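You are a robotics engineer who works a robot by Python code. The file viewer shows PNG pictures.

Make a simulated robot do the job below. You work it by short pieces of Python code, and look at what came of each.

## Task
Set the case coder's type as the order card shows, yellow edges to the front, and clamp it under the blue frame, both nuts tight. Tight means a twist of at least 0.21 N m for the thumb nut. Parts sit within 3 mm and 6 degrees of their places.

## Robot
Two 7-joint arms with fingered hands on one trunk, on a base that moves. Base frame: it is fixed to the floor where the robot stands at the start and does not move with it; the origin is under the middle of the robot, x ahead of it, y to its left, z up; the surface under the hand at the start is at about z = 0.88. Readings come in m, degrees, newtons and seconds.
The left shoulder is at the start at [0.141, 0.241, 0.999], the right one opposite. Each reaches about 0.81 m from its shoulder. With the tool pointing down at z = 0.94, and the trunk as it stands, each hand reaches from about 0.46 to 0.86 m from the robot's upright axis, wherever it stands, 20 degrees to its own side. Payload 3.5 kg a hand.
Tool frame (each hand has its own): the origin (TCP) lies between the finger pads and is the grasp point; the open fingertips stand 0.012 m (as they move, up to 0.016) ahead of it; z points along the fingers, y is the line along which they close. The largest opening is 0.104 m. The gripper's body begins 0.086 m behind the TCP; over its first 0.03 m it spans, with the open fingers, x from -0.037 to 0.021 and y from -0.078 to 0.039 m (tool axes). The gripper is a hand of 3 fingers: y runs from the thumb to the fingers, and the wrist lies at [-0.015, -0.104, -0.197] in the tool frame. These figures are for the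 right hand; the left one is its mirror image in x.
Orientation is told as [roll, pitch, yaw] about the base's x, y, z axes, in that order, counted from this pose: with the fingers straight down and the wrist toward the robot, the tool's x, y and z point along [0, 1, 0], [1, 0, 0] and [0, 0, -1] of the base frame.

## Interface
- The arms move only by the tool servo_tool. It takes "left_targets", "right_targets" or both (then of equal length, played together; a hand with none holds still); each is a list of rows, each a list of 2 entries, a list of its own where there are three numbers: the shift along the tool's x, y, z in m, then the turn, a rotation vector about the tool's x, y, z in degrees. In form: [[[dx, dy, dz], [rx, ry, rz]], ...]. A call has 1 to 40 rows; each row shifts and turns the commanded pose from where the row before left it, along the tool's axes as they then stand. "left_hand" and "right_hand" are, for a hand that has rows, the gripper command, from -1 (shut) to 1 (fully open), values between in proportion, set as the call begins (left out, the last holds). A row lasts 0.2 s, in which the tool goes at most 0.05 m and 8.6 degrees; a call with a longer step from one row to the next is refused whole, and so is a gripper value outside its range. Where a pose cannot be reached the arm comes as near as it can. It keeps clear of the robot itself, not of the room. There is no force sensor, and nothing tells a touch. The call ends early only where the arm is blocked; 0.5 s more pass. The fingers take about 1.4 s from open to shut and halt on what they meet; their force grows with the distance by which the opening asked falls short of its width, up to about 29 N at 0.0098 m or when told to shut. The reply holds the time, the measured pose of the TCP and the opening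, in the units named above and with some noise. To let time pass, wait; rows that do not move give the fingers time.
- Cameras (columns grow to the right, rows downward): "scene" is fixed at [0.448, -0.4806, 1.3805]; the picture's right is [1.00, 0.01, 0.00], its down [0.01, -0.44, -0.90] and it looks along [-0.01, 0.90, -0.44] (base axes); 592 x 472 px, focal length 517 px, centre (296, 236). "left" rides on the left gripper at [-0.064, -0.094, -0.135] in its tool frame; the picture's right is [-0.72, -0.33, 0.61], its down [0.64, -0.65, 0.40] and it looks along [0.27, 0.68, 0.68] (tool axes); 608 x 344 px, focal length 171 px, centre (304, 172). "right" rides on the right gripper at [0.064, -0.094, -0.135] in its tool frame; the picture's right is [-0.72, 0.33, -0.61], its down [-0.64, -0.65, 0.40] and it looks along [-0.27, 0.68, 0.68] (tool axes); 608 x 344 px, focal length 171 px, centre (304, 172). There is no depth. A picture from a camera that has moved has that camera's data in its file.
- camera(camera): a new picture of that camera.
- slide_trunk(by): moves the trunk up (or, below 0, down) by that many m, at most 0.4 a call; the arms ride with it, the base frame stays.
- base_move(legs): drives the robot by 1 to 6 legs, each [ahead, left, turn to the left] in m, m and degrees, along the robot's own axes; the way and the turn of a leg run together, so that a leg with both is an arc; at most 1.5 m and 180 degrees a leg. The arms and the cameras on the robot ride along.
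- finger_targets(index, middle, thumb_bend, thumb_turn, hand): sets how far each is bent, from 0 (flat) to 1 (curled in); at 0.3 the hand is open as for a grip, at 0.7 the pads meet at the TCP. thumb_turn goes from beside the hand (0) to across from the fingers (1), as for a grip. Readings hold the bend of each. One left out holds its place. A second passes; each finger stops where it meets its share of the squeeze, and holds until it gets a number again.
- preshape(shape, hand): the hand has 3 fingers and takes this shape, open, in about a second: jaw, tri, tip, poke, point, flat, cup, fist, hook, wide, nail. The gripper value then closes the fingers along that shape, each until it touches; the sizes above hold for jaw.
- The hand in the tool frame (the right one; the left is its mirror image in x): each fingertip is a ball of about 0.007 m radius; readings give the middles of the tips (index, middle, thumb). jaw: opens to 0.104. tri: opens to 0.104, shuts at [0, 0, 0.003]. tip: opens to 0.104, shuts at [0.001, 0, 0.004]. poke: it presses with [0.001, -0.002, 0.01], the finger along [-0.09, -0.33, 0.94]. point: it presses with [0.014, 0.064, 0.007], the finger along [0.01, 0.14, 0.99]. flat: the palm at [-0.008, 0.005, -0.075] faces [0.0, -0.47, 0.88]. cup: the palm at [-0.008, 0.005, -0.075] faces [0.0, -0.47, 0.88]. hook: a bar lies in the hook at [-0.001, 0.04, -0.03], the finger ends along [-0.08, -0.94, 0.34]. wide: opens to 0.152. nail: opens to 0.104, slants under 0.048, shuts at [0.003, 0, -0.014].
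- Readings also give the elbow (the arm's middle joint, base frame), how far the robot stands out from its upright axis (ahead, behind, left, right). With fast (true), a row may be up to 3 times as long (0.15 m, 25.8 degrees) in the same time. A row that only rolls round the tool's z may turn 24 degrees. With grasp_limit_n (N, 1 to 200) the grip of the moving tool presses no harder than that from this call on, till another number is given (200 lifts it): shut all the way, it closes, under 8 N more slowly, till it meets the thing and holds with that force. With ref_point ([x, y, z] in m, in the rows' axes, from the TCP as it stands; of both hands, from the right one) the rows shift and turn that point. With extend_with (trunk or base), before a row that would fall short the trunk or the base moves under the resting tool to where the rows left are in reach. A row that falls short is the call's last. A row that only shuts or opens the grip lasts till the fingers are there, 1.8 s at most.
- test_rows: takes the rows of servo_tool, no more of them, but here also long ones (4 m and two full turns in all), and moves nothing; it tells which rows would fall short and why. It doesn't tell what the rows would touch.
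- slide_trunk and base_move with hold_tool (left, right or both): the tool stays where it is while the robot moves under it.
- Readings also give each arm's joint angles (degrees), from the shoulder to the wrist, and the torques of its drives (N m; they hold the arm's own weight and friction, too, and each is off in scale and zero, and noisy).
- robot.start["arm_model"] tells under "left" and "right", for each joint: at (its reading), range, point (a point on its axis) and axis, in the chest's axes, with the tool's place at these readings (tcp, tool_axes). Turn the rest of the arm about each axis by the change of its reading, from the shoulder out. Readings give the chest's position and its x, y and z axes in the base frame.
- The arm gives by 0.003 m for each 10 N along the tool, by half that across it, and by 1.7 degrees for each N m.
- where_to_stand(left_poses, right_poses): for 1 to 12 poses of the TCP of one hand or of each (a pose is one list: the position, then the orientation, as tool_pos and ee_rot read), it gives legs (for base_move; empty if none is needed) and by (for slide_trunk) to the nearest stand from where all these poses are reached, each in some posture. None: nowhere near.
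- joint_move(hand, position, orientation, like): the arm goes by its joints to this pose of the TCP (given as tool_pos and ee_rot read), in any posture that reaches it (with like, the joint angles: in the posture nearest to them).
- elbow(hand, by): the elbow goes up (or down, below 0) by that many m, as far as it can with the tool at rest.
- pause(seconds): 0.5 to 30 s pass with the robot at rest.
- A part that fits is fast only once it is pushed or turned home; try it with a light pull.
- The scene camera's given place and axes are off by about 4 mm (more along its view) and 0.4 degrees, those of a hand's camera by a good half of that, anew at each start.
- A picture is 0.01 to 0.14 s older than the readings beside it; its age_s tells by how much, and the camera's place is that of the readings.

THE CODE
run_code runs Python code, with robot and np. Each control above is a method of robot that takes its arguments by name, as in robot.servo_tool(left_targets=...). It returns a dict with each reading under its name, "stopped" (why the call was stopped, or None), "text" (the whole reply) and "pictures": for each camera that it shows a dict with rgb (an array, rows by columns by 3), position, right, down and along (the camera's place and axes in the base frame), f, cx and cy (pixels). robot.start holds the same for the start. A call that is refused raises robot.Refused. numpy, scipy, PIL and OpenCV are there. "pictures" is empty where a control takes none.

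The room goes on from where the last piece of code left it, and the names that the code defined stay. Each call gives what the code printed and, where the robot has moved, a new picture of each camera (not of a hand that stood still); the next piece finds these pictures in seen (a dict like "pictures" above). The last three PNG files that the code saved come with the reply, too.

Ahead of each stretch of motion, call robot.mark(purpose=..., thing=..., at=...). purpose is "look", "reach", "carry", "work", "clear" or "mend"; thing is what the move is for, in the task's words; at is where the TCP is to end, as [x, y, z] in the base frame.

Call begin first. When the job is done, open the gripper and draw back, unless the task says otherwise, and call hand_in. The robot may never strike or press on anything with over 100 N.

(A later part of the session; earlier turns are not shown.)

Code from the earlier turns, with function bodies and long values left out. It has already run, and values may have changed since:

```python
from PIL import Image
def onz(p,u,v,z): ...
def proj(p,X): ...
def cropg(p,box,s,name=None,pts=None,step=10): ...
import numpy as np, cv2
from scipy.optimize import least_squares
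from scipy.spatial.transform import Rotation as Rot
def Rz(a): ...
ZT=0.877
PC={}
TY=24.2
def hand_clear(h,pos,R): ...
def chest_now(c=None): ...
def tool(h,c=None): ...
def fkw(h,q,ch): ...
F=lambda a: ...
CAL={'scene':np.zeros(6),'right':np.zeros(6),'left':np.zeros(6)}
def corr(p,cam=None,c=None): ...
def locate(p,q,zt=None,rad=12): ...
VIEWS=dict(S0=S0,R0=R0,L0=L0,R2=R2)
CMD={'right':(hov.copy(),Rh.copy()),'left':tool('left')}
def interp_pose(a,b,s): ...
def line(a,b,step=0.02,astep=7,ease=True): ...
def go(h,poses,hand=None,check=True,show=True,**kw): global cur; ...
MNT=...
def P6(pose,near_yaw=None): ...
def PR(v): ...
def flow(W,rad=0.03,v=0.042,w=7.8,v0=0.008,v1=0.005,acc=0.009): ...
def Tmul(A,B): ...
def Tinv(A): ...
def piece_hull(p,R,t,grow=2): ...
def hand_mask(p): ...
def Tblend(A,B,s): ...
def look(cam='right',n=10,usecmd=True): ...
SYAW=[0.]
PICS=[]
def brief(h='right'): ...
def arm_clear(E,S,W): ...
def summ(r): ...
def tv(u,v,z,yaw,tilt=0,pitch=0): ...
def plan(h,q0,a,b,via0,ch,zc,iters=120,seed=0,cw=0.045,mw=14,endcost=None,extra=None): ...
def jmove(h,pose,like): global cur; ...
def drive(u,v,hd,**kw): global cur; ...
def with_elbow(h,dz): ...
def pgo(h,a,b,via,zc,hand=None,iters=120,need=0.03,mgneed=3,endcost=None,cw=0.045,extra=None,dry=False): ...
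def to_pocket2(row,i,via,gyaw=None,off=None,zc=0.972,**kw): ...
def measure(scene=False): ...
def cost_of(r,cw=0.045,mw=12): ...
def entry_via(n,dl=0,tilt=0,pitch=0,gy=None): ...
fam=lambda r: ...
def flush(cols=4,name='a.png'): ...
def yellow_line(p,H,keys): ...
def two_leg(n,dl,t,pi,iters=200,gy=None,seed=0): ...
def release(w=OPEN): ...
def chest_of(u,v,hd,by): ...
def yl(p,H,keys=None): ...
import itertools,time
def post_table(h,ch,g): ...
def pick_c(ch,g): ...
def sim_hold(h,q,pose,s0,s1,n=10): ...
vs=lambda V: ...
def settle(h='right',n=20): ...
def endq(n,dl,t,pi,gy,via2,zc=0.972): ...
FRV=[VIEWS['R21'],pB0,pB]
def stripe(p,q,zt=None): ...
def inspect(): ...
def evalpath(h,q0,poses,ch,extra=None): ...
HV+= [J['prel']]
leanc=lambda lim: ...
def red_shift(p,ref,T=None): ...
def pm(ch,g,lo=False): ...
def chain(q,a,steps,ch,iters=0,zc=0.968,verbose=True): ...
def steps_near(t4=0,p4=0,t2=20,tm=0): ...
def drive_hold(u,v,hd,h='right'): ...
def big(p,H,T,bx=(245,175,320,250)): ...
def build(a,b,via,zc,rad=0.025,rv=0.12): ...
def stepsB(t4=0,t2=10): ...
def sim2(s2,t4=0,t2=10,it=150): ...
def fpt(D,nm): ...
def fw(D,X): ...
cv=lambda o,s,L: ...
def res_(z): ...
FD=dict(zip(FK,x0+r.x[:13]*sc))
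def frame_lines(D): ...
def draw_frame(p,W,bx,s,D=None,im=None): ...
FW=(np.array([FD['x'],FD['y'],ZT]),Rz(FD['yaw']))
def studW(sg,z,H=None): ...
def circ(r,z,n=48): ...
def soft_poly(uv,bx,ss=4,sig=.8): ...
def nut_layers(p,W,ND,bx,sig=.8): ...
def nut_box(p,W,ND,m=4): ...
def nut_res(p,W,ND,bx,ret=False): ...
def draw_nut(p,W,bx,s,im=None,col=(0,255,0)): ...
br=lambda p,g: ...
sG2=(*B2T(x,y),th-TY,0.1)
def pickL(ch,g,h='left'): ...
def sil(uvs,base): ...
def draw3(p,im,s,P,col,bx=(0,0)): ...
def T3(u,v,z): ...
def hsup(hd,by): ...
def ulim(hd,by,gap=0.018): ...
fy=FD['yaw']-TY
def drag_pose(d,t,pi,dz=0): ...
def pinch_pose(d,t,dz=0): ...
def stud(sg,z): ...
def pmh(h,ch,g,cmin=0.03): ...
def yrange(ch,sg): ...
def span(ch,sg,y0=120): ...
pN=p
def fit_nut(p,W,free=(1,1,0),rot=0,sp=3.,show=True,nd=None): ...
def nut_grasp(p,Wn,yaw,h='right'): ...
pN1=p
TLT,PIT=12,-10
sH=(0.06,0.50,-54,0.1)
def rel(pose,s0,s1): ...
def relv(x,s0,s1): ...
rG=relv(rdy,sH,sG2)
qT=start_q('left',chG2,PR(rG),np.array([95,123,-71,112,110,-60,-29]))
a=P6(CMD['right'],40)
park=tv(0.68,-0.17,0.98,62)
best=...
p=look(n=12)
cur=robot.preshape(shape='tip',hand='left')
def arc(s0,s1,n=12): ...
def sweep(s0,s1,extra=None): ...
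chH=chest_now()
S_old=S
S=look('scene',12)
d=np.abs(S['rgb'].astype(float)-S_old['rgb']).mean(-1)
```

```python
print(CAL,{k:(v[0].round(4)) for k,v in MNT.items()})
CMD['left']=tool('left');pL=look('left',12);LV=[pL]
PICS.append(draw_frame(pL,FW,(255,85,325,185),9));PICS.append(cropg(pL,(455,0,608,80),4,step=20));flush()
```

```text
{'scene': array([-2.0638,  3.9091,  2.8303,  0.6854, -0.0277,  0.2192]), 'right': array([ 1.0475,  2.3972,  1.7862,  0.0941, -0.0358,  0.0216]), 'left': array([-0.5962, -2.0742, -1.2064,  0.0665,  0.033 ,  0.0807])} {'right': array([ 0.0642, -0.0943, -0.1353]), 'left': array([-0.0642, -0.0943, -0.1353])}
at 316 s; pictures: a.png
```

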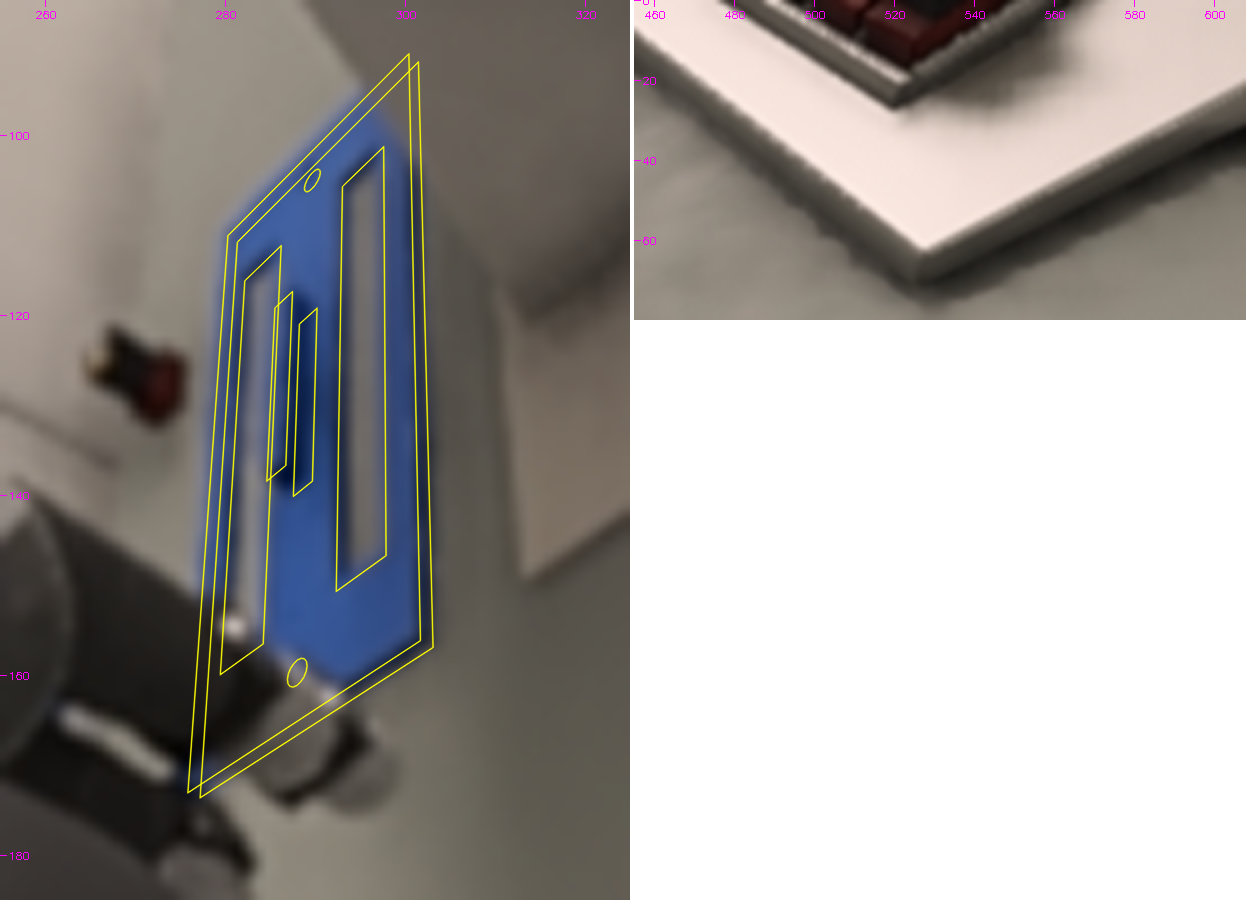

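```python
pr_,pl_=pN,pL   # right: tri open ; left: tip open
A=pr_['rgb'][:,::-1].copy();B=pl_['rgb']
PICS.append(cropg({'rgb':A},(0,110,360,344),3,step=20));PICS.append(cropg(pl_,(0,110,360,344),3,step=20));flush()
for k in ['R0','L0']:
    p=VIEWS[k];print(k,p.get('state',{}).get('right_fingertips'),p.get('state',{}).get('left_fingertips'))
# where the tips fall by the present calibration
for p,h in((corr(pN),'right'),(pL,'left')):
    for X in ([0,0,0.004],[0,-0.0587,0.0025],[0,0.058,0.003]):
        uv=proj(p,p['tp']+p['tR']@X);print(h,X,uv.round(2) if h=='left' else np.round([608-uv[0],uv[1]],2))
```

```text
R0 None None
L0 None None
right [0, 0, 0.004] [313.39 205.16]
right [0, -0.0587, 0.0025] [339.73 263.78]
right [0, 0.058, 0.003] [296.   168.48]
left [0, 0, 0.004] [312.87 208.82]
left [0, -0.0587, 0.0025] [338.54 267.22]
left [0, 0.058, 0.003] [295.76 172.  ]
at 316 s; pictures: a.png
```

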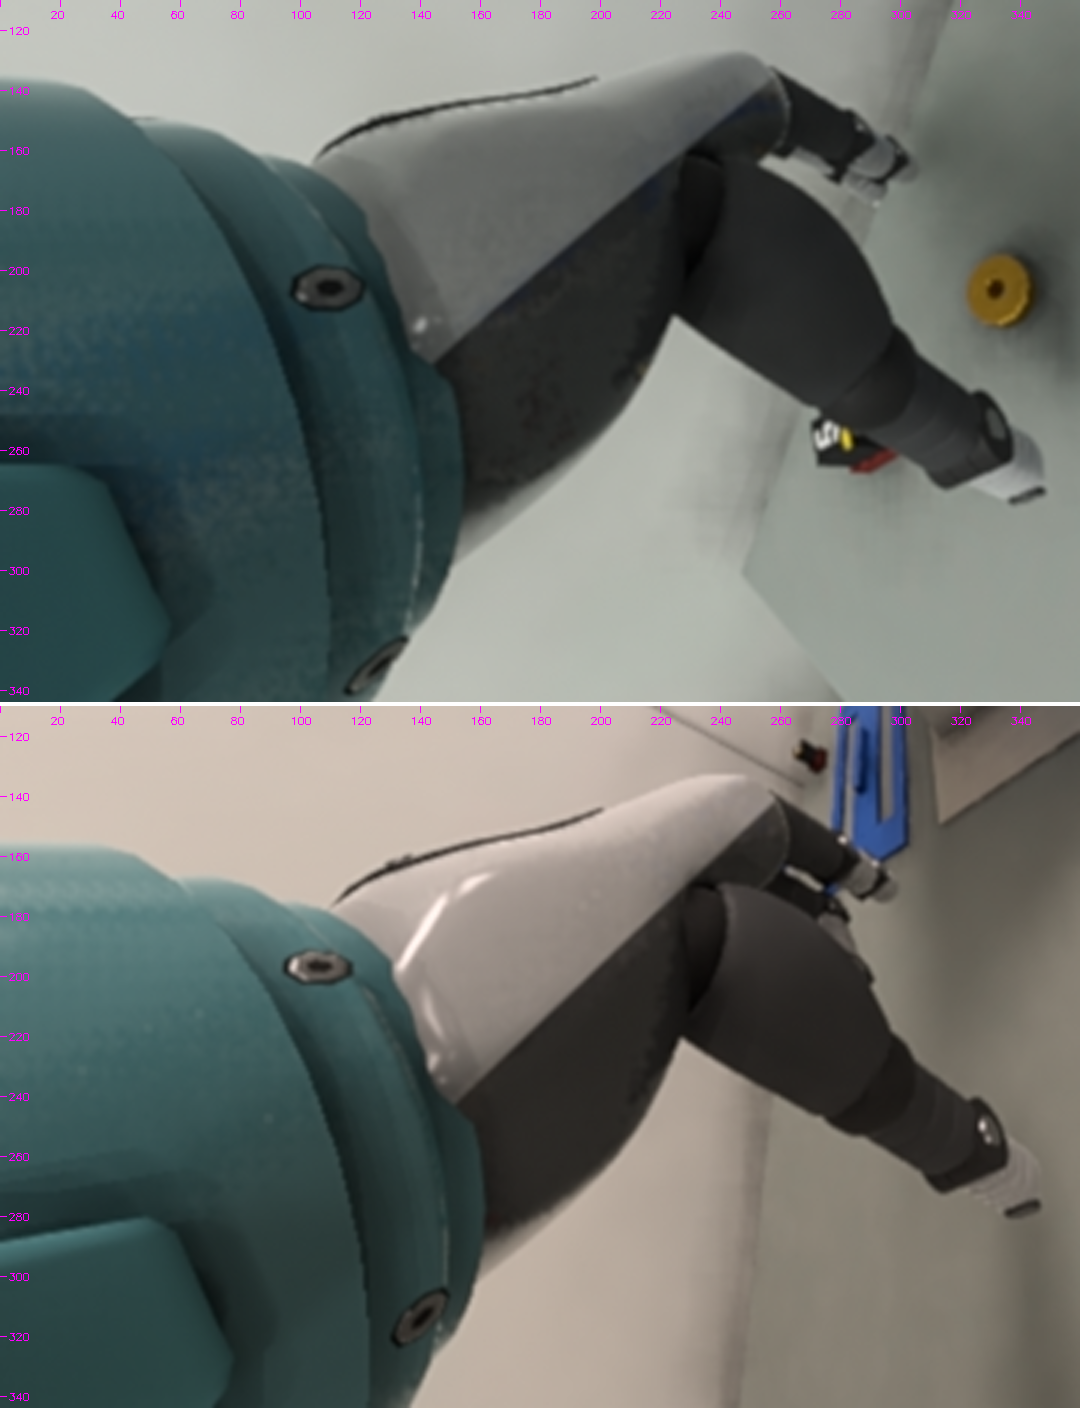

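```python
THUMB=np.array([0.0003,-0.0587,0.0025])
aL=P6(CMD['left'],-68);bD=P6(drag_pose(0,TLT,PIT,0.016),-90);best=None
for sd in range(3):
    v1,c1,r1=plan('left',cur['left_joint angles'],aL,bD,[tv(0.86,0.46,0.95,-84,11,-8)],chH,0.93,150,seed=sd,cw=0.06,endcost=leanc(16));print(round(c1),summ(r1),vs(v1))
    if best is None or c1<best[1]: best=(v1,c1,r1)
robot.mark(purpose='reach',thing='blue frame',at=F(drag_pose(0,TLT,PIT)[0]))
pgo('left',aL,bD,best[0],0.93,iters=0)
pL=look('left',12);LV.append(pL);PICS.append(draw_frame(pL,FW,(230,90,420,320),5));flush();print(cur['left_fingertips'])
```

```text
10 arm 67 hand 75 self 335 margin 25(j2) err 0.0 rows 12 dq 9 q [94, 61, -72, 42, 117, -62, -71] [[0.86, 0.46, 0.95, -84.0, 11.0, -8.0]]
9 arm 67 hand 70 self 335 margin 25(j2) err 0.0 rows 11 dq 9 q [95, 61, -74, 42, 119, -62, -72] [[0.79, 0.49, 0.95, -84.0, 11.0, -7.18]]
10 arm 67 hand 75 self 335 margin 25(j2) err 0.0 rows 12 dq 9 q [94, 61, -72, 42, 117, -62, -71] [[0.86, 0.46, 0.95, -84.0, 11.0, -8.0]]
plan: arm 67 hand 70 self 335 margin 25(j2) err 0.0 rows 11 dq 9 q [95, 61, -74, 42, 119, -62, -72] [[0.79, 0.49, 0.95, -84.0, 11.0, -7.18]]
t 318.2 stop None left [0.882 0.307 0.92 ] err mm [ 0.7  0.5 -1.4] deg [-0.   0.1 -0.2] w 0.1041 q [95, 60, -73, 40, 118, -62, -72] elbow [0.613 0.571 1.084]
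[[0.0004, 0.058, 0.0017], [0.0089, -0.0042, -0.0474], [0.0003, -0.0587, 0.0025]]
at 318 s; pictures: scene, left, a.png
```

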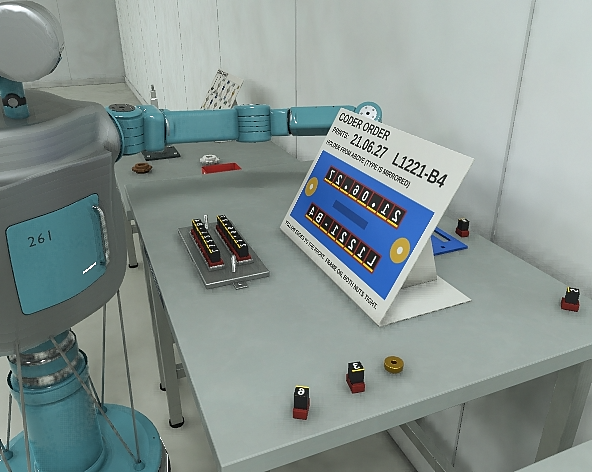

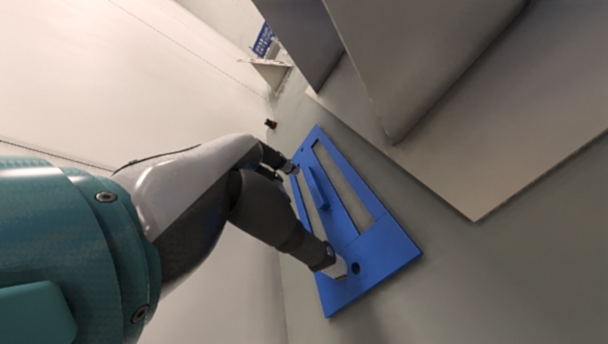

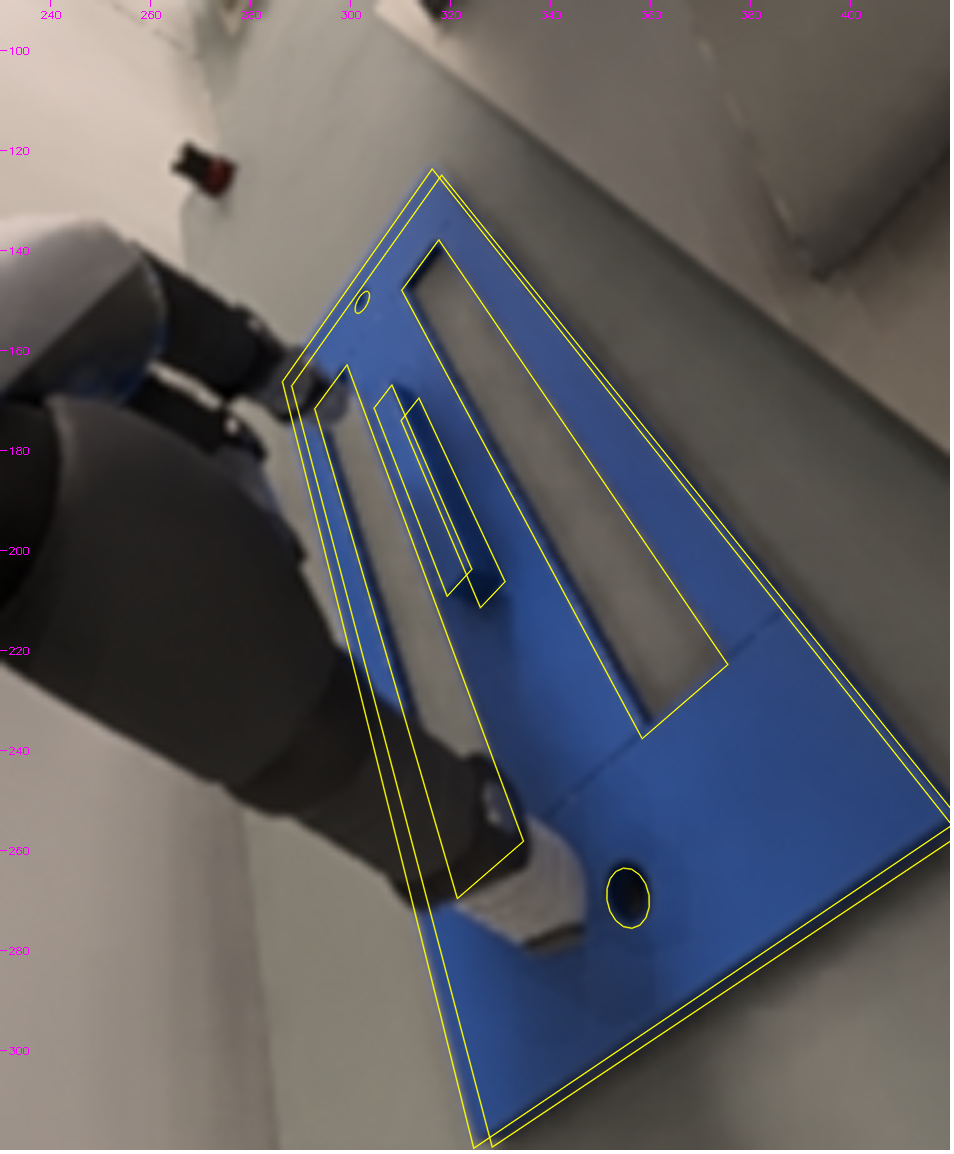

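```python
from scipy.special import ndtr
def left_mask(p):
    poly=np.array([[0,150],[60,160],[110,170],[200,140],[235,129],[254,130],[264,138],[268,165],[285,180],[296,205],[300,222],[275,252],[228,226],[205,268],[165,305],[150,344],[0,344]],float)
    m=np.zeros((344,608),np.uint8);cv2.fillPoly(m,[np.int32(poly)],1);tips=p['state']['left_fingertips']
    for t,root,r0,r1 in [(tips[0],[0,0.037,-0.058],.0095,.014),(tips[2],[0,-0.04,-0.062],.0105,.020),(tips[1],[0.009,0.03,-0.045],.009,.012)]:
        t=np.array(t)
        for s in np.linspace(0,1,12):
            X=p['tp']+p['tR']@(t+(np.array(root)-t)*s);uv=proj(p,X);cv2.circle(m,(int(uv[0]),int(uv[1])),int((r0+(r1-r0)*s)*p['f']/((X-p['position'])@p['along'])*1.1+1.5),1,-1)
    return 1.-m
FD['hr']=0.0044
def frame_layers(p,W,D,bx):
    sig=p.get('sig',.8);pr=lambda V:proj(p,np.array(V)@W[1].T+W[0]);rect=lambda k,z:[fpt(D,(k,a,b,z)) for a,b in[(-1,-1),(1,-1),(1,1),(-1,1)]];sp=lambda V:soft_poly(pr(V),bx,sig=sig)
    Ot=sp(rect('c',1));Oa=sp(rect('c',1)+rect('c',0));op=0;th=0
    for k in('s1','s2'): a=sp(rect(k,1));op=op+a;th=th+np.minimum(a,sp(rect(k,0)))
    for sy in(-1,1): a=sp(circ(D['hr'],D['t'],14)+[0,sy*D['hy'],0]);op=op+a;th=th+np.minimum(a,sp(circ(D['hr'],0,14)+[0,sy*D['hy'],0]))
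    Ha=sp(rect('h',1)+rect('h',0));Ht=sp(rect('h',1))
    top=(Ot-op)*(1-Ha)+Ht;side=(Oa-Ot+op-th)*(1-Ha)+Ha-Ht;return np.stack([top,side,1-top-side],-1)
def frame_box(p,W,D,m=5):
    V=np.array([fpt(D,('c',a,b,z)) for a in(-1,1) for b in(-1,1) for z in(0,1)])@W[1].T+W[0];uv=proj(p,V);w,h=p['rgb'].shape[1::-1]
    return (max(0,int(uv[:,0].min())-m),max(0,int(uv[:,1].min())-m),min(w,int(uv[:,0].max())+m+1),min(h,int(uv[:,1].max())+m+1))
def frame_prep(p,W,D):
    bx=frame_box(p,W,D);Ls=frame_layers(p,W,D,bx);I=p['rgb'][bx[1]:bx[3],bx[0]:bx[2]].astype(float);m=p.get('mask',np.ones(p['rgb'].shape[:2]))[bx[1]:bx[3],bx[0]:bx[2]]
    ed=cv2.dilate((Ls.max(-1)<0.9).astype(np.uint8),np.ones((5,5),np.uint8))*m
    ch=I[...,2]-I[...,0];bgv=np.median(ch[(Ls[...,2]>.98)&(m>0)]);ch=np.maximum(ch-bgv,-4)
    w=(Ls[...,0]>.95)*m*(ch>8);tf=cv2.GaussianBlur(ch*w,(0,0),4)/(cv2.GaussianBlur(w*1.,(0,0),4)+1e-4)+ (cv2.GaussianBlur(w*1.,(0,0),4)<1e-3)*np.median(ch[w>0])
    A=np.c_[(Ls[...,1]*tf)[ed>0]];k=float(np.clip(np.linalg.lstsq(A,(ch-Ls[...,0]*tf)[ed>0],rcond=None)[0][0],.25,.75))
    return dict(bx=bx,ch=ch,tf=tf,k=k,ed=ed>0)
def frame_res(p,W,D,P,ret=False):
    Ls=frame_layers(p,W,D,P['bx']);M=(Ls[...,0]+P['k']*Ls[...,1])*P['tf'];e=(P['ch']-M)/np.maximum(P['tf'],20)
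    if ret: return e*P['ed']
    e=e[P['ed']];return e/np.sqrt(np.sqrt(1+(e/.15)**2))
def dpose(W,z): return W[0]+W[1]@z[:3]*1e-3,W[1]@Rot.from_rotvec(np.radians(z[3:6])).as_matrix()
def fit_frame(ps,W,sig=(3,3,.02,.01,.01,2),D=None,noise=0.25,verbose=True,iters=3):
    D=D or FD;x=np.zeros(6)
    for it in range(iters):
        Ps=[frame_prep(p,dpose(W,x),D) for p in ps]
        r=least_squares(lambda z:np.concatenate([frame_res(p,dpose(W,z-10),D,P)/noise for p,P in zip(ps,Ps)]+[(z-10)/sig]),x+10,diff_step=0.003,max_nfev=8);x=r.x-10
    if verbose: print('frame change',x.round(2),'sd',np.sqrt(np.diag(np.linalg.inv(r.jac.T@r.jac))).round(2),'rms',(noise*np.sqrt((r.fun**2).mean())).round(3))
    return dpose(W,x)
def frame_dbg(p,W,D=None,s=4):
    P=frame_prep(p,W,D or FD);e=frame_res(p,W,D or FD,P,True);im=np.uint8(np.clip(128+250*e,0,255));return cv2.resize(np.stack([im]*3,-1),None,fx=s,fy=s,interpolation=cv2.INTER_NEAREST)
pL['mask']=left_mask(pL)
VV=[corr(FRV[4]),corr(pN1),pL]
VV[0]['mask']=hand_mask(VV[0])*(1-piece_hull(VV[0],Rz(PC['.b'][2]),np.r_[PC['.b'][:2],ZT],3));VV[1]['mask']=np.ones((344,608))
keys=['L','W','t','ro','sw','sl','hy','hl','hw','hh','hr'];x=np.zeros(6*len(VV)+len(keys));t0=time.time()
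unD=lambda z:{**FD,**{k:FD[k]+z[6*len(VV)+i]*1e-3 for i,k in enumerate(keys)}}
for it in range(3):
    Ps=[frame_prep(p,dpose(FW,x[6*j:6*j+6]),unD(x)) for j,p in enumerate(VV)]
    def f(z):
        z=z-10;return np.concatenate([frame_res(p,dpose(FW,z[6*j:6*j+6]),unD(z),Ps[j])/.25 for j,p in enumerate(VV)]+[z[:6*len(VV)]/np.tile([1.5,1.5,.5,.1,.1,.3],len(VV)),z[6*len(VV):]/2])
    r=least_squares(f,x+10,diff_step=0.003,max_nfev=6);x=r.x-10
print(time.time()-t0,x[:18].reshape(3,6).round(2),{k:round(unD(x)[k]*1e3,2) for k in keys},[P['k'] for P in Ps])
FD2=unD(x)
for j,p in enumerate(VV): PICS.append(frame_dbg(p,dpose(FW,x[6*j:6*j+6]),FD2))
flush()
for i,w in [(12,9.6),(13,9.8),(8,None)]:
    p=HV[i];X=stud(-1,0.9274);bx=tuple(np.int32(np.r_[proj(p,X)-14,proj(p,X)+14]));im=cropg(p,bx,12)
    c0=onz(p,*dict([(12,(187.5,168.2)),(13,(185.6,161.2)),(8,(180.6,307))])[i],0.9280)
    for rr in (0.003,0.004): cv2.polylines(im,[np.int32(((proj(p,circ(rr,0)+c0)-bx[:2])*12-.5)*16)],True,(255,0,0),1,cv2.LINE_AA,4)
    PICS.append(im)
flush(name='b.png')
```

```text
60.89818501472473 [[ 0.29  1.91 -1.13  0.05  0.06 -0.01]
 [ 0.58  3.25 -0.02  0.19  0.    0.04]
 [-0.42 -1.05 -0.26 -0.01  0.12  0.28]] {'L': np.float64(126.04), 'W': np.float64(52.21), 't': np.float64(5.11), 'ro': np.float64(28.12), 'sw': np.float64(10.54), 'sl': np.float64(89.37), 'hy': np.float64(108.87), 'hl': np.float64(37.84), 'hw': np.float64(4.18), 'hh': np.float64(3.21), 'hr': np.float64(4.27)} [0.5580625927627588, 0.539106709825725, 0.5787255162738003]
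at 318 s; pictures: a.png, b.png
```

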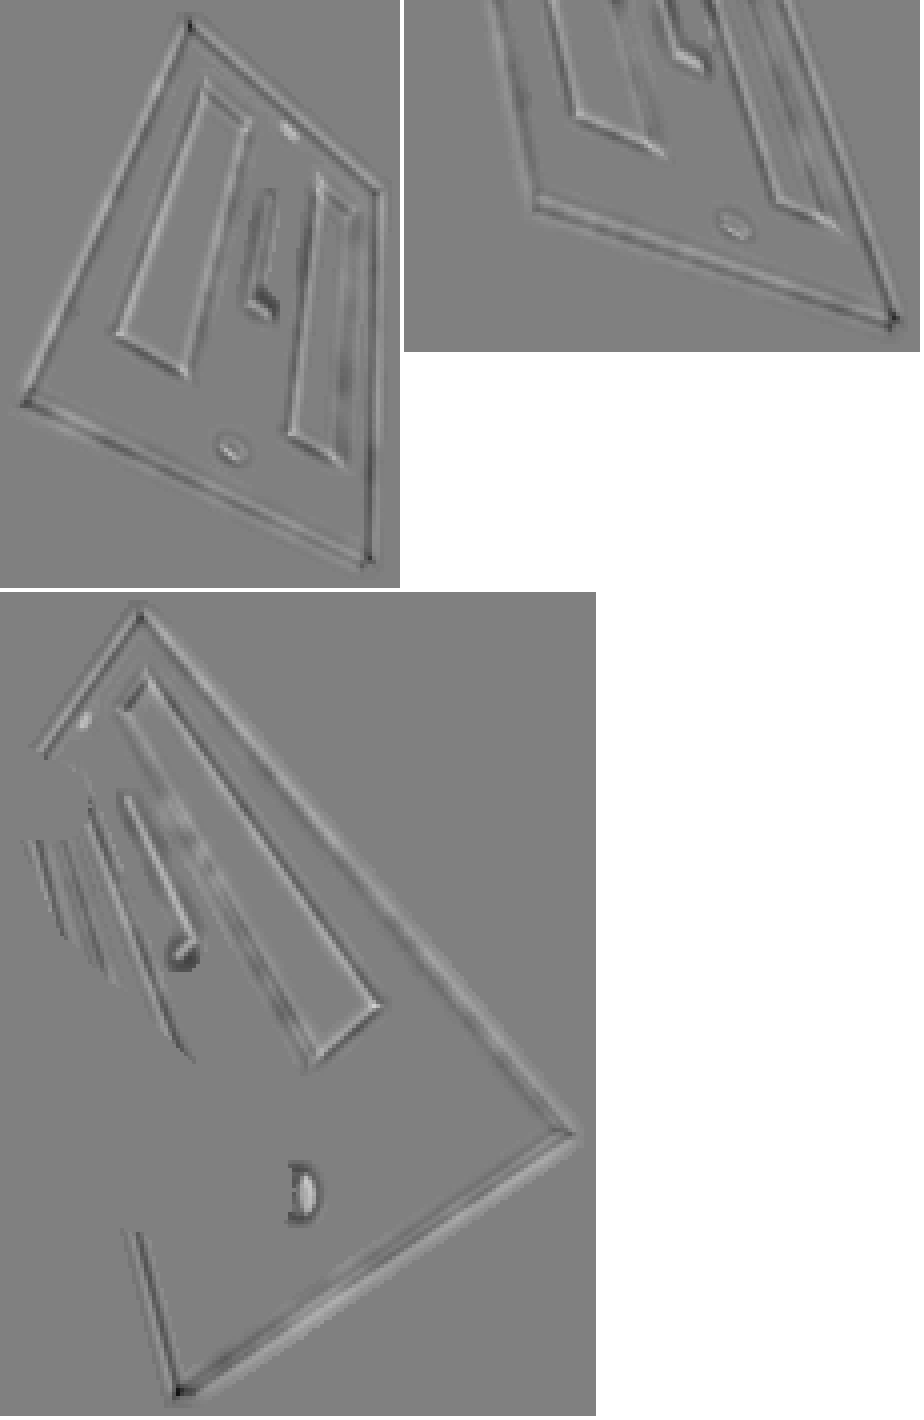

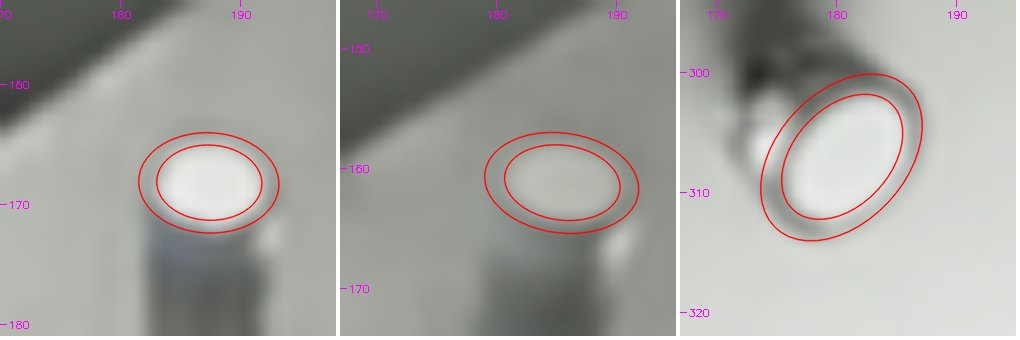

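```python
FD.update(L=.126,W=.0522,t=.005,ro=.0281,sw=.01055,sl=.0893,hy=.1085,hl=.0383,hw=.0047,hh=.0101,hr=.0044)
def soft_pts(uv,X,sig):
    hu=uv[cv2.convexHull(np.float32(uv),returnPoints=False).ravel()];e=np.roll(hu,-1,0)-hu;n=np.c_[e[:,1],-e[:,0]];n/=np.linalg.norm(n,axis=1)[:,None]+1e-12
    if ((hu.mean(0)-hu)*n).sum()>0: n=-n
    return ndtr(-(X@n.T-(hu*n).sum(1)).max(-1)/sig)
def frame_lay(p,W,D,X):
    sig=p.get('sig',.8)*1.15;pr=lambda V:proj(p,np.array(V)@W[1].T+W[0]);rect=lambda k,z:[fpt(D,(k,a,b,z)) for a,b in[(-1,-1),(1,-1),(1,1),(-1,1)]];sp=lambda V:soft_pts(pr(V),X,sig)
    Ot=sp(rect('c',1));Oa=sp(rect('c',1)+rect('c',0));op=0;th=0
    for k in('s1','s2'): a=sp(rect(k,1));op=op+a;th=th+np.minimum(a,sp(rect(k,0)))
    return np.stack([Ot-op,Oa-Ot+op-th,1-Oa+th],-1)
def frame_prep(p,W,D):
    bx=frame_box(p,W,D);X=np.stack(np.meshgrid(np.arange(bx[0],bx[2])+.5,np.arange(bx[1],bx[3])+.5),-1);Ls=frame_lay(p,W,D,X);I=p['rgb'][bx[1]:bx[3],bx[0]:bx[2]].astype(float);m=p.get('mask',np.ones(p['rgb'].shape[:2]))[bx[1]:bx[3],bx[0]:bx[2]]
    m=m*(soft_pts(proj(p,np.array([fpt(D,('h',a,b,z)) for a in(-1,1) for b in(-1,1) for z in(0,1)])@W[1].T+W[0]),X,1.0)<0.03)
    ed=cv2.dilate((Ls.max(-1)<0.9).astype(np.uint8),np.ones((3,3),np.uint8))*m>0
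    ch=I[...,2]-I[...,0];bgv=np.median(ch[(Ls[...,2]>.98)&(m>0)]);ch=np.maximum(ch-bgv,-4)
    w=(Ls[...,0]>.95)*m*(ch>8);gw=cv2.GaussianBlur(w*1.,(0,0),4);tf=cv2.GaussianBlur(ch*w,(0,0),4)/(gw+1e-4)+(gw<1e-3)*np.median(ch[w>0])
    return dict(bx=bx,ch=ch[ed],tf=tf[ed],k=0.55,ed=ed,X=X[ed])
def frame_res(p,W,D,P,ret=False):
    Ls=frame_lay(p,W,D,P['X']);e=(P['ch']-(Ls[...,0]+P['k']*Ls[...,1])*P['tf'])/np.maximum(P['tf'],20)
    if ret: o=np.zeros(P['ed'].shape);o[P['ed']]=e;return o
    return e/np.sqrt(np.sqrt(1+(e/.15)**2))
FW1=fit_frame([pL],FW,sig=(3,3,.3,.05,.05,2))
def seen2cmd(h,p,want): return Tmul(CMD[h],Tmul(Tinv((p['tp'],p['tR'])),want))
def drag_at(W,d,dz):
    R=PR([0,0,0,fy-90,TLT,PIT])[1];return W[0]+W[1]@[0,FD['hy']+d,FD['t']+0.0055+dz]-R@THUMB,R
g0=seen2cmd('left',pL,drag_at(FW1,0,0.003));g1=seen2cmd('left',pL,drag_at(FW1,0,-0.0017));g2=seen2cmd('left',pL,drag_at(FW1,0.10,-0.0017));print((g1[0]-CMD['left'][0])*1e3)
robot.mark(purpose='work',thing='blue frame',at=F(g2[0]))
go('left',[interp_pose(CMD['left'],g0,.6),g0,g1]+line(g1,g2,0.02))
pL=look('left',12);pL['mask']=left_mask(pL);LV.append(pL);W=(FW1[0]+FW1[1]@[0,0.1,0],FW1[1]);PICS.append(draw_frame(pL,W,(230,90,440,330),5));flush();print(cur['left_fingertips'])
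```

```text
frame change [-0.47 -0.96 -0.17 -0.02  0.04  0.28] sd [0.06 0.06 0.09 0.03 0.04 0.03] rms 0.06
[ -0.5562  -1.3416 -17.0144]
t 320.6 stop None left [0.883 0.407 0.902] err mm [ 1.6  1.4 -1.6] deg [-0.1  0.1 -0.3] w 0.1023 q [85, 74, -68, 48, 124, -64, -79] elbow [0.602 0.643 1.08 ]
[[0.0004, 0.058, 0.0017], [0.0089, -0.0042, -0.0474], [0.0004, -0.0592, 0.0012]]
at 321 s; pictures: scene, left, a.png
```

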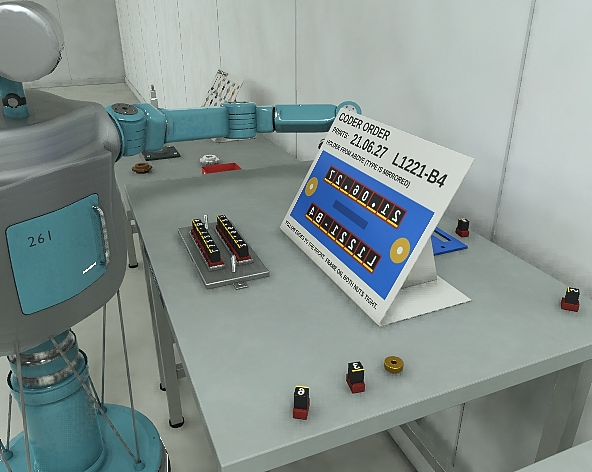

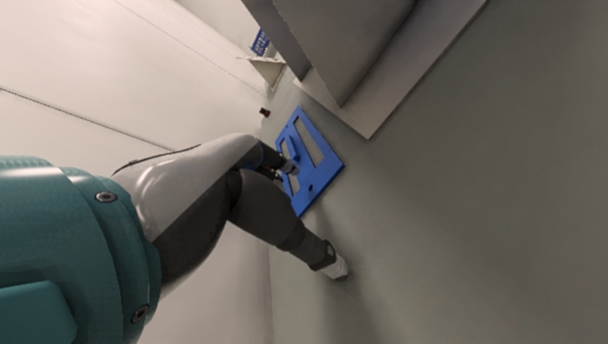

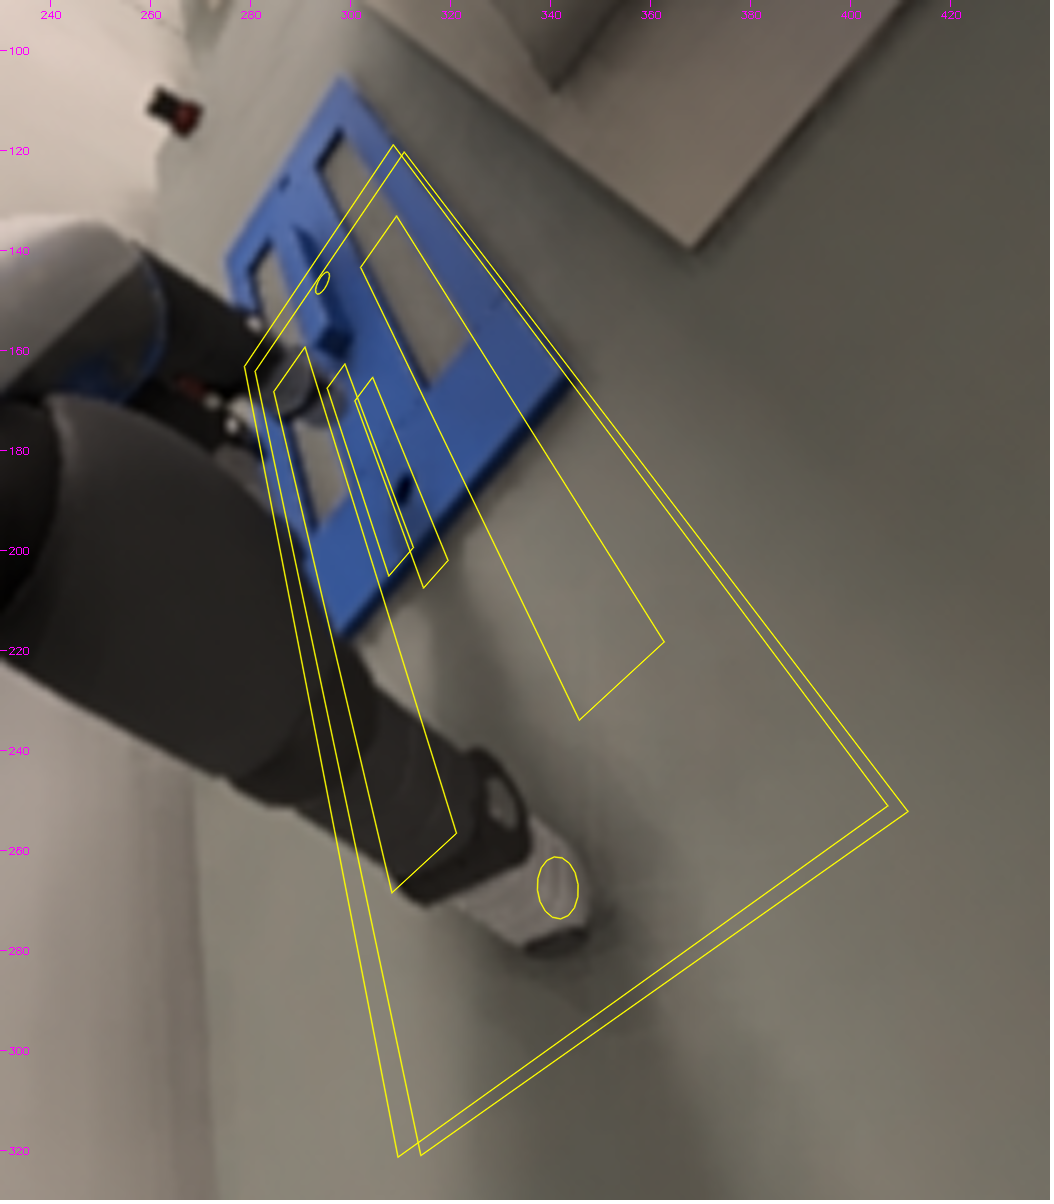

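```python
best=None
for d in (0,0.005,0.012):
    W=fit_frame([pL],(FW1[0]+FW1[1]@[0,d,0],FW1[1]),sig=(4,6,.3,.05,.05,3));print(((W[0]-FW1[0])@FW1[1]*1e3).round(2))
FW2=W;PICS.append(draw_frame(pL,FW2,(260,95,360,225),7));PICS.append(cropg(br(pL,.7),(300,225,380,305),8));flush()
print(((pL['tp']+pL['tR']@THUMB)[2]-ZT)*1e3,cur['left_joint torques'],LV[1]['state']['left_joint torques'])
```

```text
frame change [-0.17 -0.21 -0.04  0.02  0.01 -0.02] sd [0.11 0.31 0.18 0.04 0.05 0.06] rms 0.056
[-0.17 -0.21 -0.04]
frame change [-0.17 -5.2  -0.04  0.02  0.01 -0.02] sd [0.11 0.31 0.18 0.04 0.05 0.06] rms 0.056
[-0.17 -0.2  -0.04]
frame change [ -0.17 -12.21  -0.04   0.02   0.01  -0.02] sd [0.11 0.31 0.18 0.04 0.05 0.06] rms 0.057
[-0.17 -0.21 -0.04]
8.48419225318031 [9.55, 3.76, 4.6, 0.35, 0.53, 0.15, 0.0] [12.18, 1.94, 3.9, 1.28, 0.39, 0.39, 0.02]
at 321 s; pictures: a.png
```

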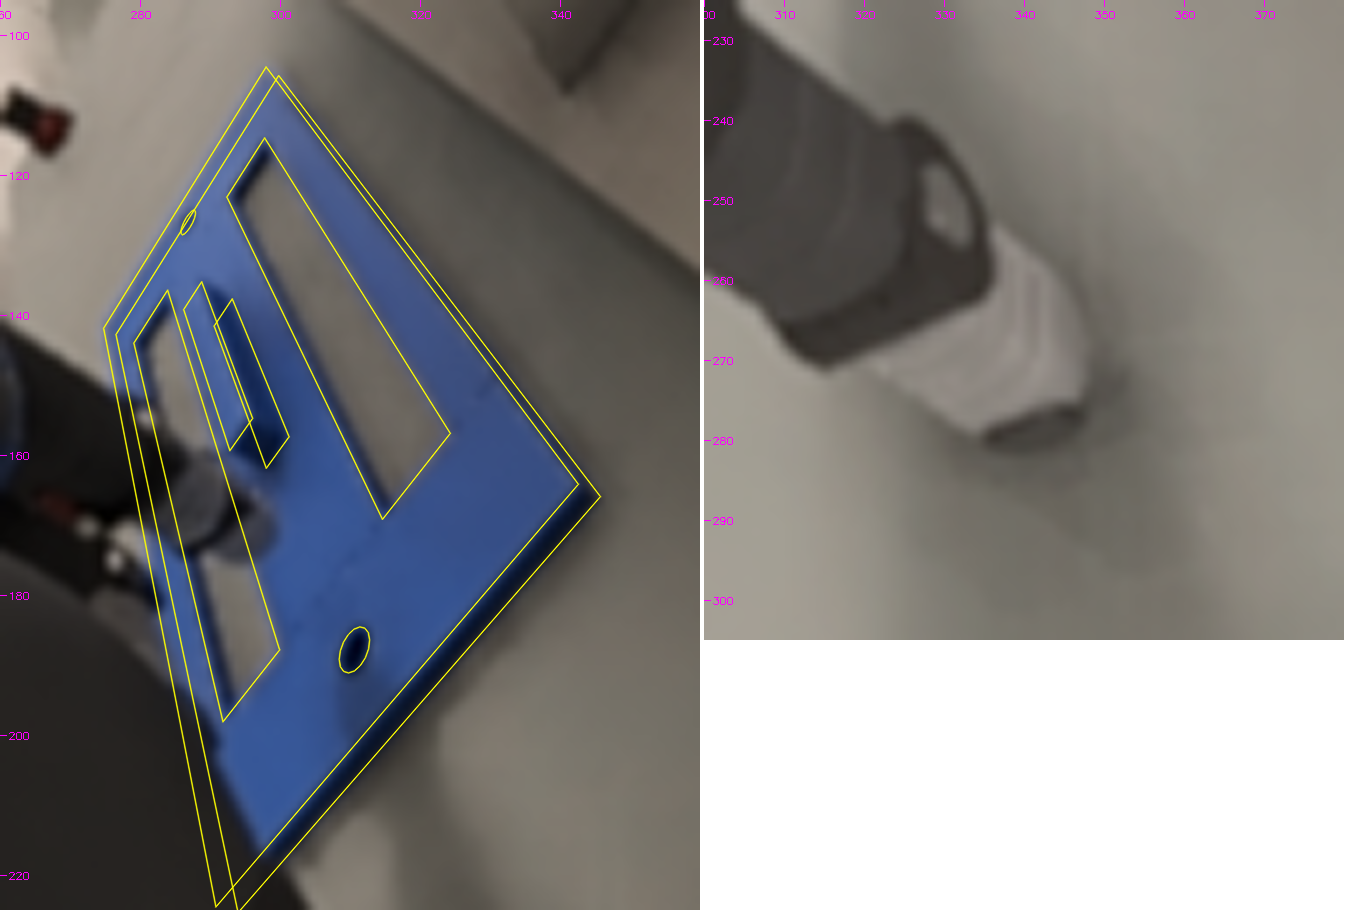

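```python
FW2=Tblend(FW1,FW2,0.5)
for p,uvs in [(pL,[(368.3,139.8),(305.5,94)]),(LV[1],[(474.5,222.5),(305.5,94)]),(pN1,[(165.5,224.5),(143,40)])]:
    print([((onz(p,*uv,ZT+.001)-FW2[0])@FW2[1]*1e3).round(1).tolist() for uv in uvs])
print(((np.r_[PC['x'][:2],ZT]-FW2[0])@FW2[1]*1e3).round(1))
def drag_sim(P,dirv,dist,rho=0.072):
    x=np.zeros(3)
    for i in range(100):
        r=Rz(np.degrees(x[2]))[:2,:2]@P;v=np.array(dirv)*dist/100;w=(r[0]*v[1]-r[1]*v[0])/(rho**2+r@r);x+=[v[0]+w*r[1],v[1]-w*r[0],w]
    return x
def moved(x): return FW2[0]+FW2[1]@[x[0],x[1],0],FW2[1]@Rz(np.degrees(x[2]))
def pinch_at(W,t,dz=0,zc=0.0045):
    yw=np.degrees(np.arctan2(W[1][1,0],W[1][0,0]))-TY-90;R=PR([0,0,0,yw,t,0])[1];return W[0]+W[1]@[0,0,FD['t']+0.0075+dz]-R@[0,0,zc],R
for dist in (0.04,0.05,0.06,0.07,0.08):
    x=drag_sim(np.array([-0.027,0.0893]),[0,1],dist);W=moved(x);cn=(W[0]+W[1]@[-FD['W'],-FD['L'],0]-FW2[0])@FW2[1]
    print(dist,(x*[1e3,1e3,57.3]).round(1),'corner x',round(cn[0]*1e3),[(t,pickL(chH,pinch_at(W,t))[0],round(hand_clear('left',*pinch_at(W,t))*1e3)) for t in (5,10,15)])
def slot_at(W,d,z,t=TLT,pi=PIT):
    R=PR([0,0,0,fy-90,t,pi])[1];return W[0]+W[1]@[-FD['ro'],FD['sl']-0.0067+d,z]-R@THUMB,R
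for t,pi in [(12,-10),(6,-12),(6,-15)]:
    g=slot_at(FW2,-0.005,0.0072,t,pi);print(t,pi,pickL(chH,g),round(hand_clear('left',*g)*1e3),'index',((g[0]+g[1]@[0,.058,.002]-FW2[0])@FW2[1]*1e3).round(1))
```

```text
[[-87.5, 126.9, 1.2], [-79.4, -133.1, 1.1]]
[[-87.3, 127.5, 1.2], [-77.2, -288.2, 1.1]]
[[-79.5, -291.1, 1.1], [-77.3, -121.6, 1.1]]
[ 84.9 -63.6   0.2]
0.04 [-6.2 38.4 -3.9] corner x -67 [(5, -99, 74), (10, 24, 68), (15, 33, 59)]
0.05 [-7.5 48.1 -4.8] corner x -70 [(5, -99, 77), (10, 34, 71), (15, 41, 61)]
0.06 [-8.8 57.8 -5.5] corner x -73 [(5, -99, 80), (10, 44, 74), (15, 49, 64)]
0.07 [-9.9 67.6 -6.3] corner x -76 [(5, -99, 78), (10, 53, 75), (15, 57, 68)]
0.08 [-11.   77.4  -7. ] corner x -78 [(5, -99, 77), (10, 61, 74), (15, 65, 69)]
12 -10 (45, [83, 61, -59, 54, 106, -58, -61]) 51 index [-33.3 -37.2  27.4]
6 -12 (52, [87, 58, -63, 44, 114, -63, -66]) 60 index [-31.5 -36.4  31.8]
6 -15 (61, [86, 59, -62, 45, 118, -62, -68]) 63 index [-32.2 -35.   37.7]
at 321 s; pictures: none, as the robot has not moved
```

```python
TD,PD=7,-12
gs=seen2cmd('left',pL,slot_at(FW2,-0.007,0.0074,TD,PD));a=P6(CMD['left'],-90);b=P6(gs,-90);a1=a+[0,0,.016,0,0,0];b1=b+[0,0,.018,0,0,0]
pth=flow([a,a1,b1,b],rad=[0.012,0.009,0],v=0.035,v1=0.003,acc=0.006);print(summ(evalpath('left',cur['left_joint angles'],pth,chH)))
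print([((P_+R_@THUMB-FW2[0])@FW2[1]*1e3).round().tolist() for P_,R_ in pth])
robot.mark(purpose='mend',thing='blue frame',at=F(gs[0]))
go('left',pth)
pL=look('left',12);pL['mask']=left_mask(pL);LV.append(pL);FW3=fit_frame([pL],FW2,sig=(3,3,1,.1,.1,1))
print('thumb in frame',((pL['tp']+pL['tR']@THUMB-FW3[0])@FW3[1]*1e3).round(1),cur['left_fingertips'])
PICS.append(draw_frame(br(pL,.7),FW3,(250,150,420,344),5));flush()
```

```text
arm 48 hand 50 self 336 margin 31(j4) err 0.0 rows 9 dq 3 q [90, 59, -70, 46, 118, -60, -66]
[[-1.0, 207.0, 20.0], [-3.0, 193.0, 25.0], [-8.0, 172.0, 25.0], [-14.0, 145.0, 26.0], [-19.0, 117.0, 26.0], [-24.0, 95.0, 26.0], [-28.0, 78.0, 24.0], [-28.0, 75.0, 14.0], [-28.0, 75.0, 8.0]]
t 322.8 stop None left [0.853 0.274 0.904] err mm [ 0.8  0.6 -0.8] deg [ 0.1 -0.1 -0. ] w 0.1023 q [91, 59, -72, 45, 120, -60, -67] elbow [0.616 0.564 1.073]
frame change [ 0.31  0.22  0.07 -0.01  0.23  0.09] sd [0.1  0.08 0.11 0.05 0.07 0.04] rms 0.061
thumb in frame [-28.   75.2   7.3] [[0.0004, 0.058, 0.0017], [0.0089, -0.0042, -0.0474], [0.0004, -0.0592, 0.0012]]
at 323 s; pictures: scene, left, a.png
```

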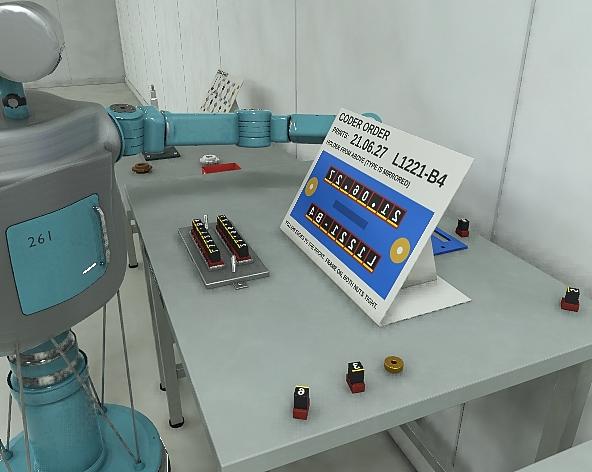

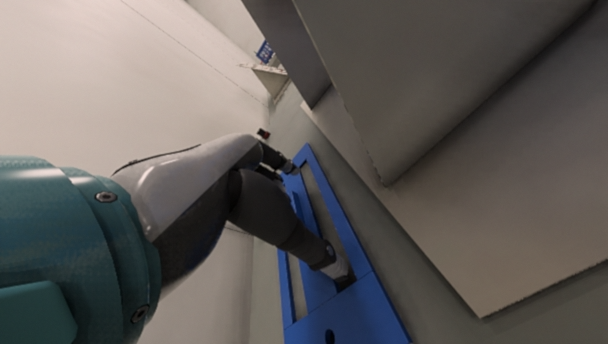

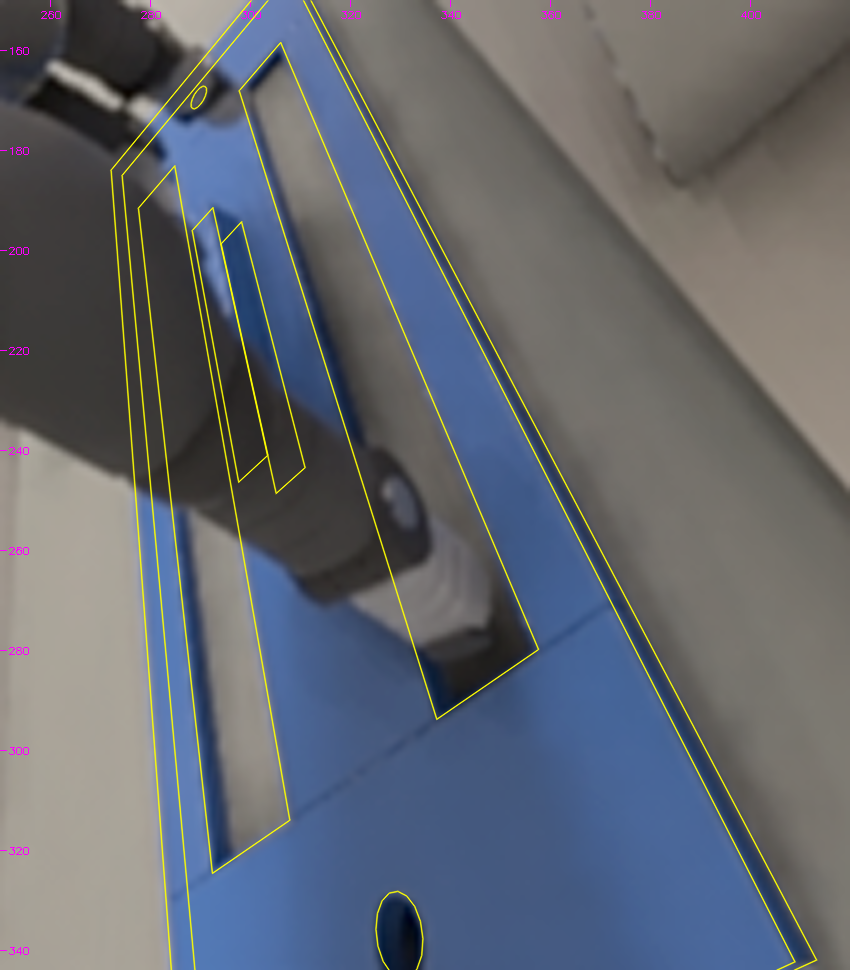

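```python
g1=(CMD['left'][0]+[0,0,-0.0015],CMD['left'][1]);g2=(g1[0]+FW3[1]@[0,0.069,0],g1[1])
robot.mark(purpose='work',thing='blue frame',at=F(g2[0]))
go('left',[g1]+line(g1,g2,0.015))
pL=look('left',12);pL['mask']=left_mask(pL);LV.append(pL)
W=moved(drag_sim(np.array([-0.027,0.0893]),[0,1],0.06));PICS.append(draw_frame(br(pL,.7),W,(230,100,440,344),4));flush();print(cur['left_fingertips'])
```

```text
t 324.7 stop None left [0.853 0.343 0.904] err mm [0.5 0.1 0.1] deg [ 0.1 -0.1 -0. ] w 0.1041 q [86, 70, -69, 53, 123, -61, -69] elbow [0.605 0.623 1.074]
[[0.0004, 0.058, 0.0017], [0.0089, -0.0042, -0.0474], [-0.0001, -0.0598, 0.0015]]
at 325 s; pictures: scene, left, a.png
```

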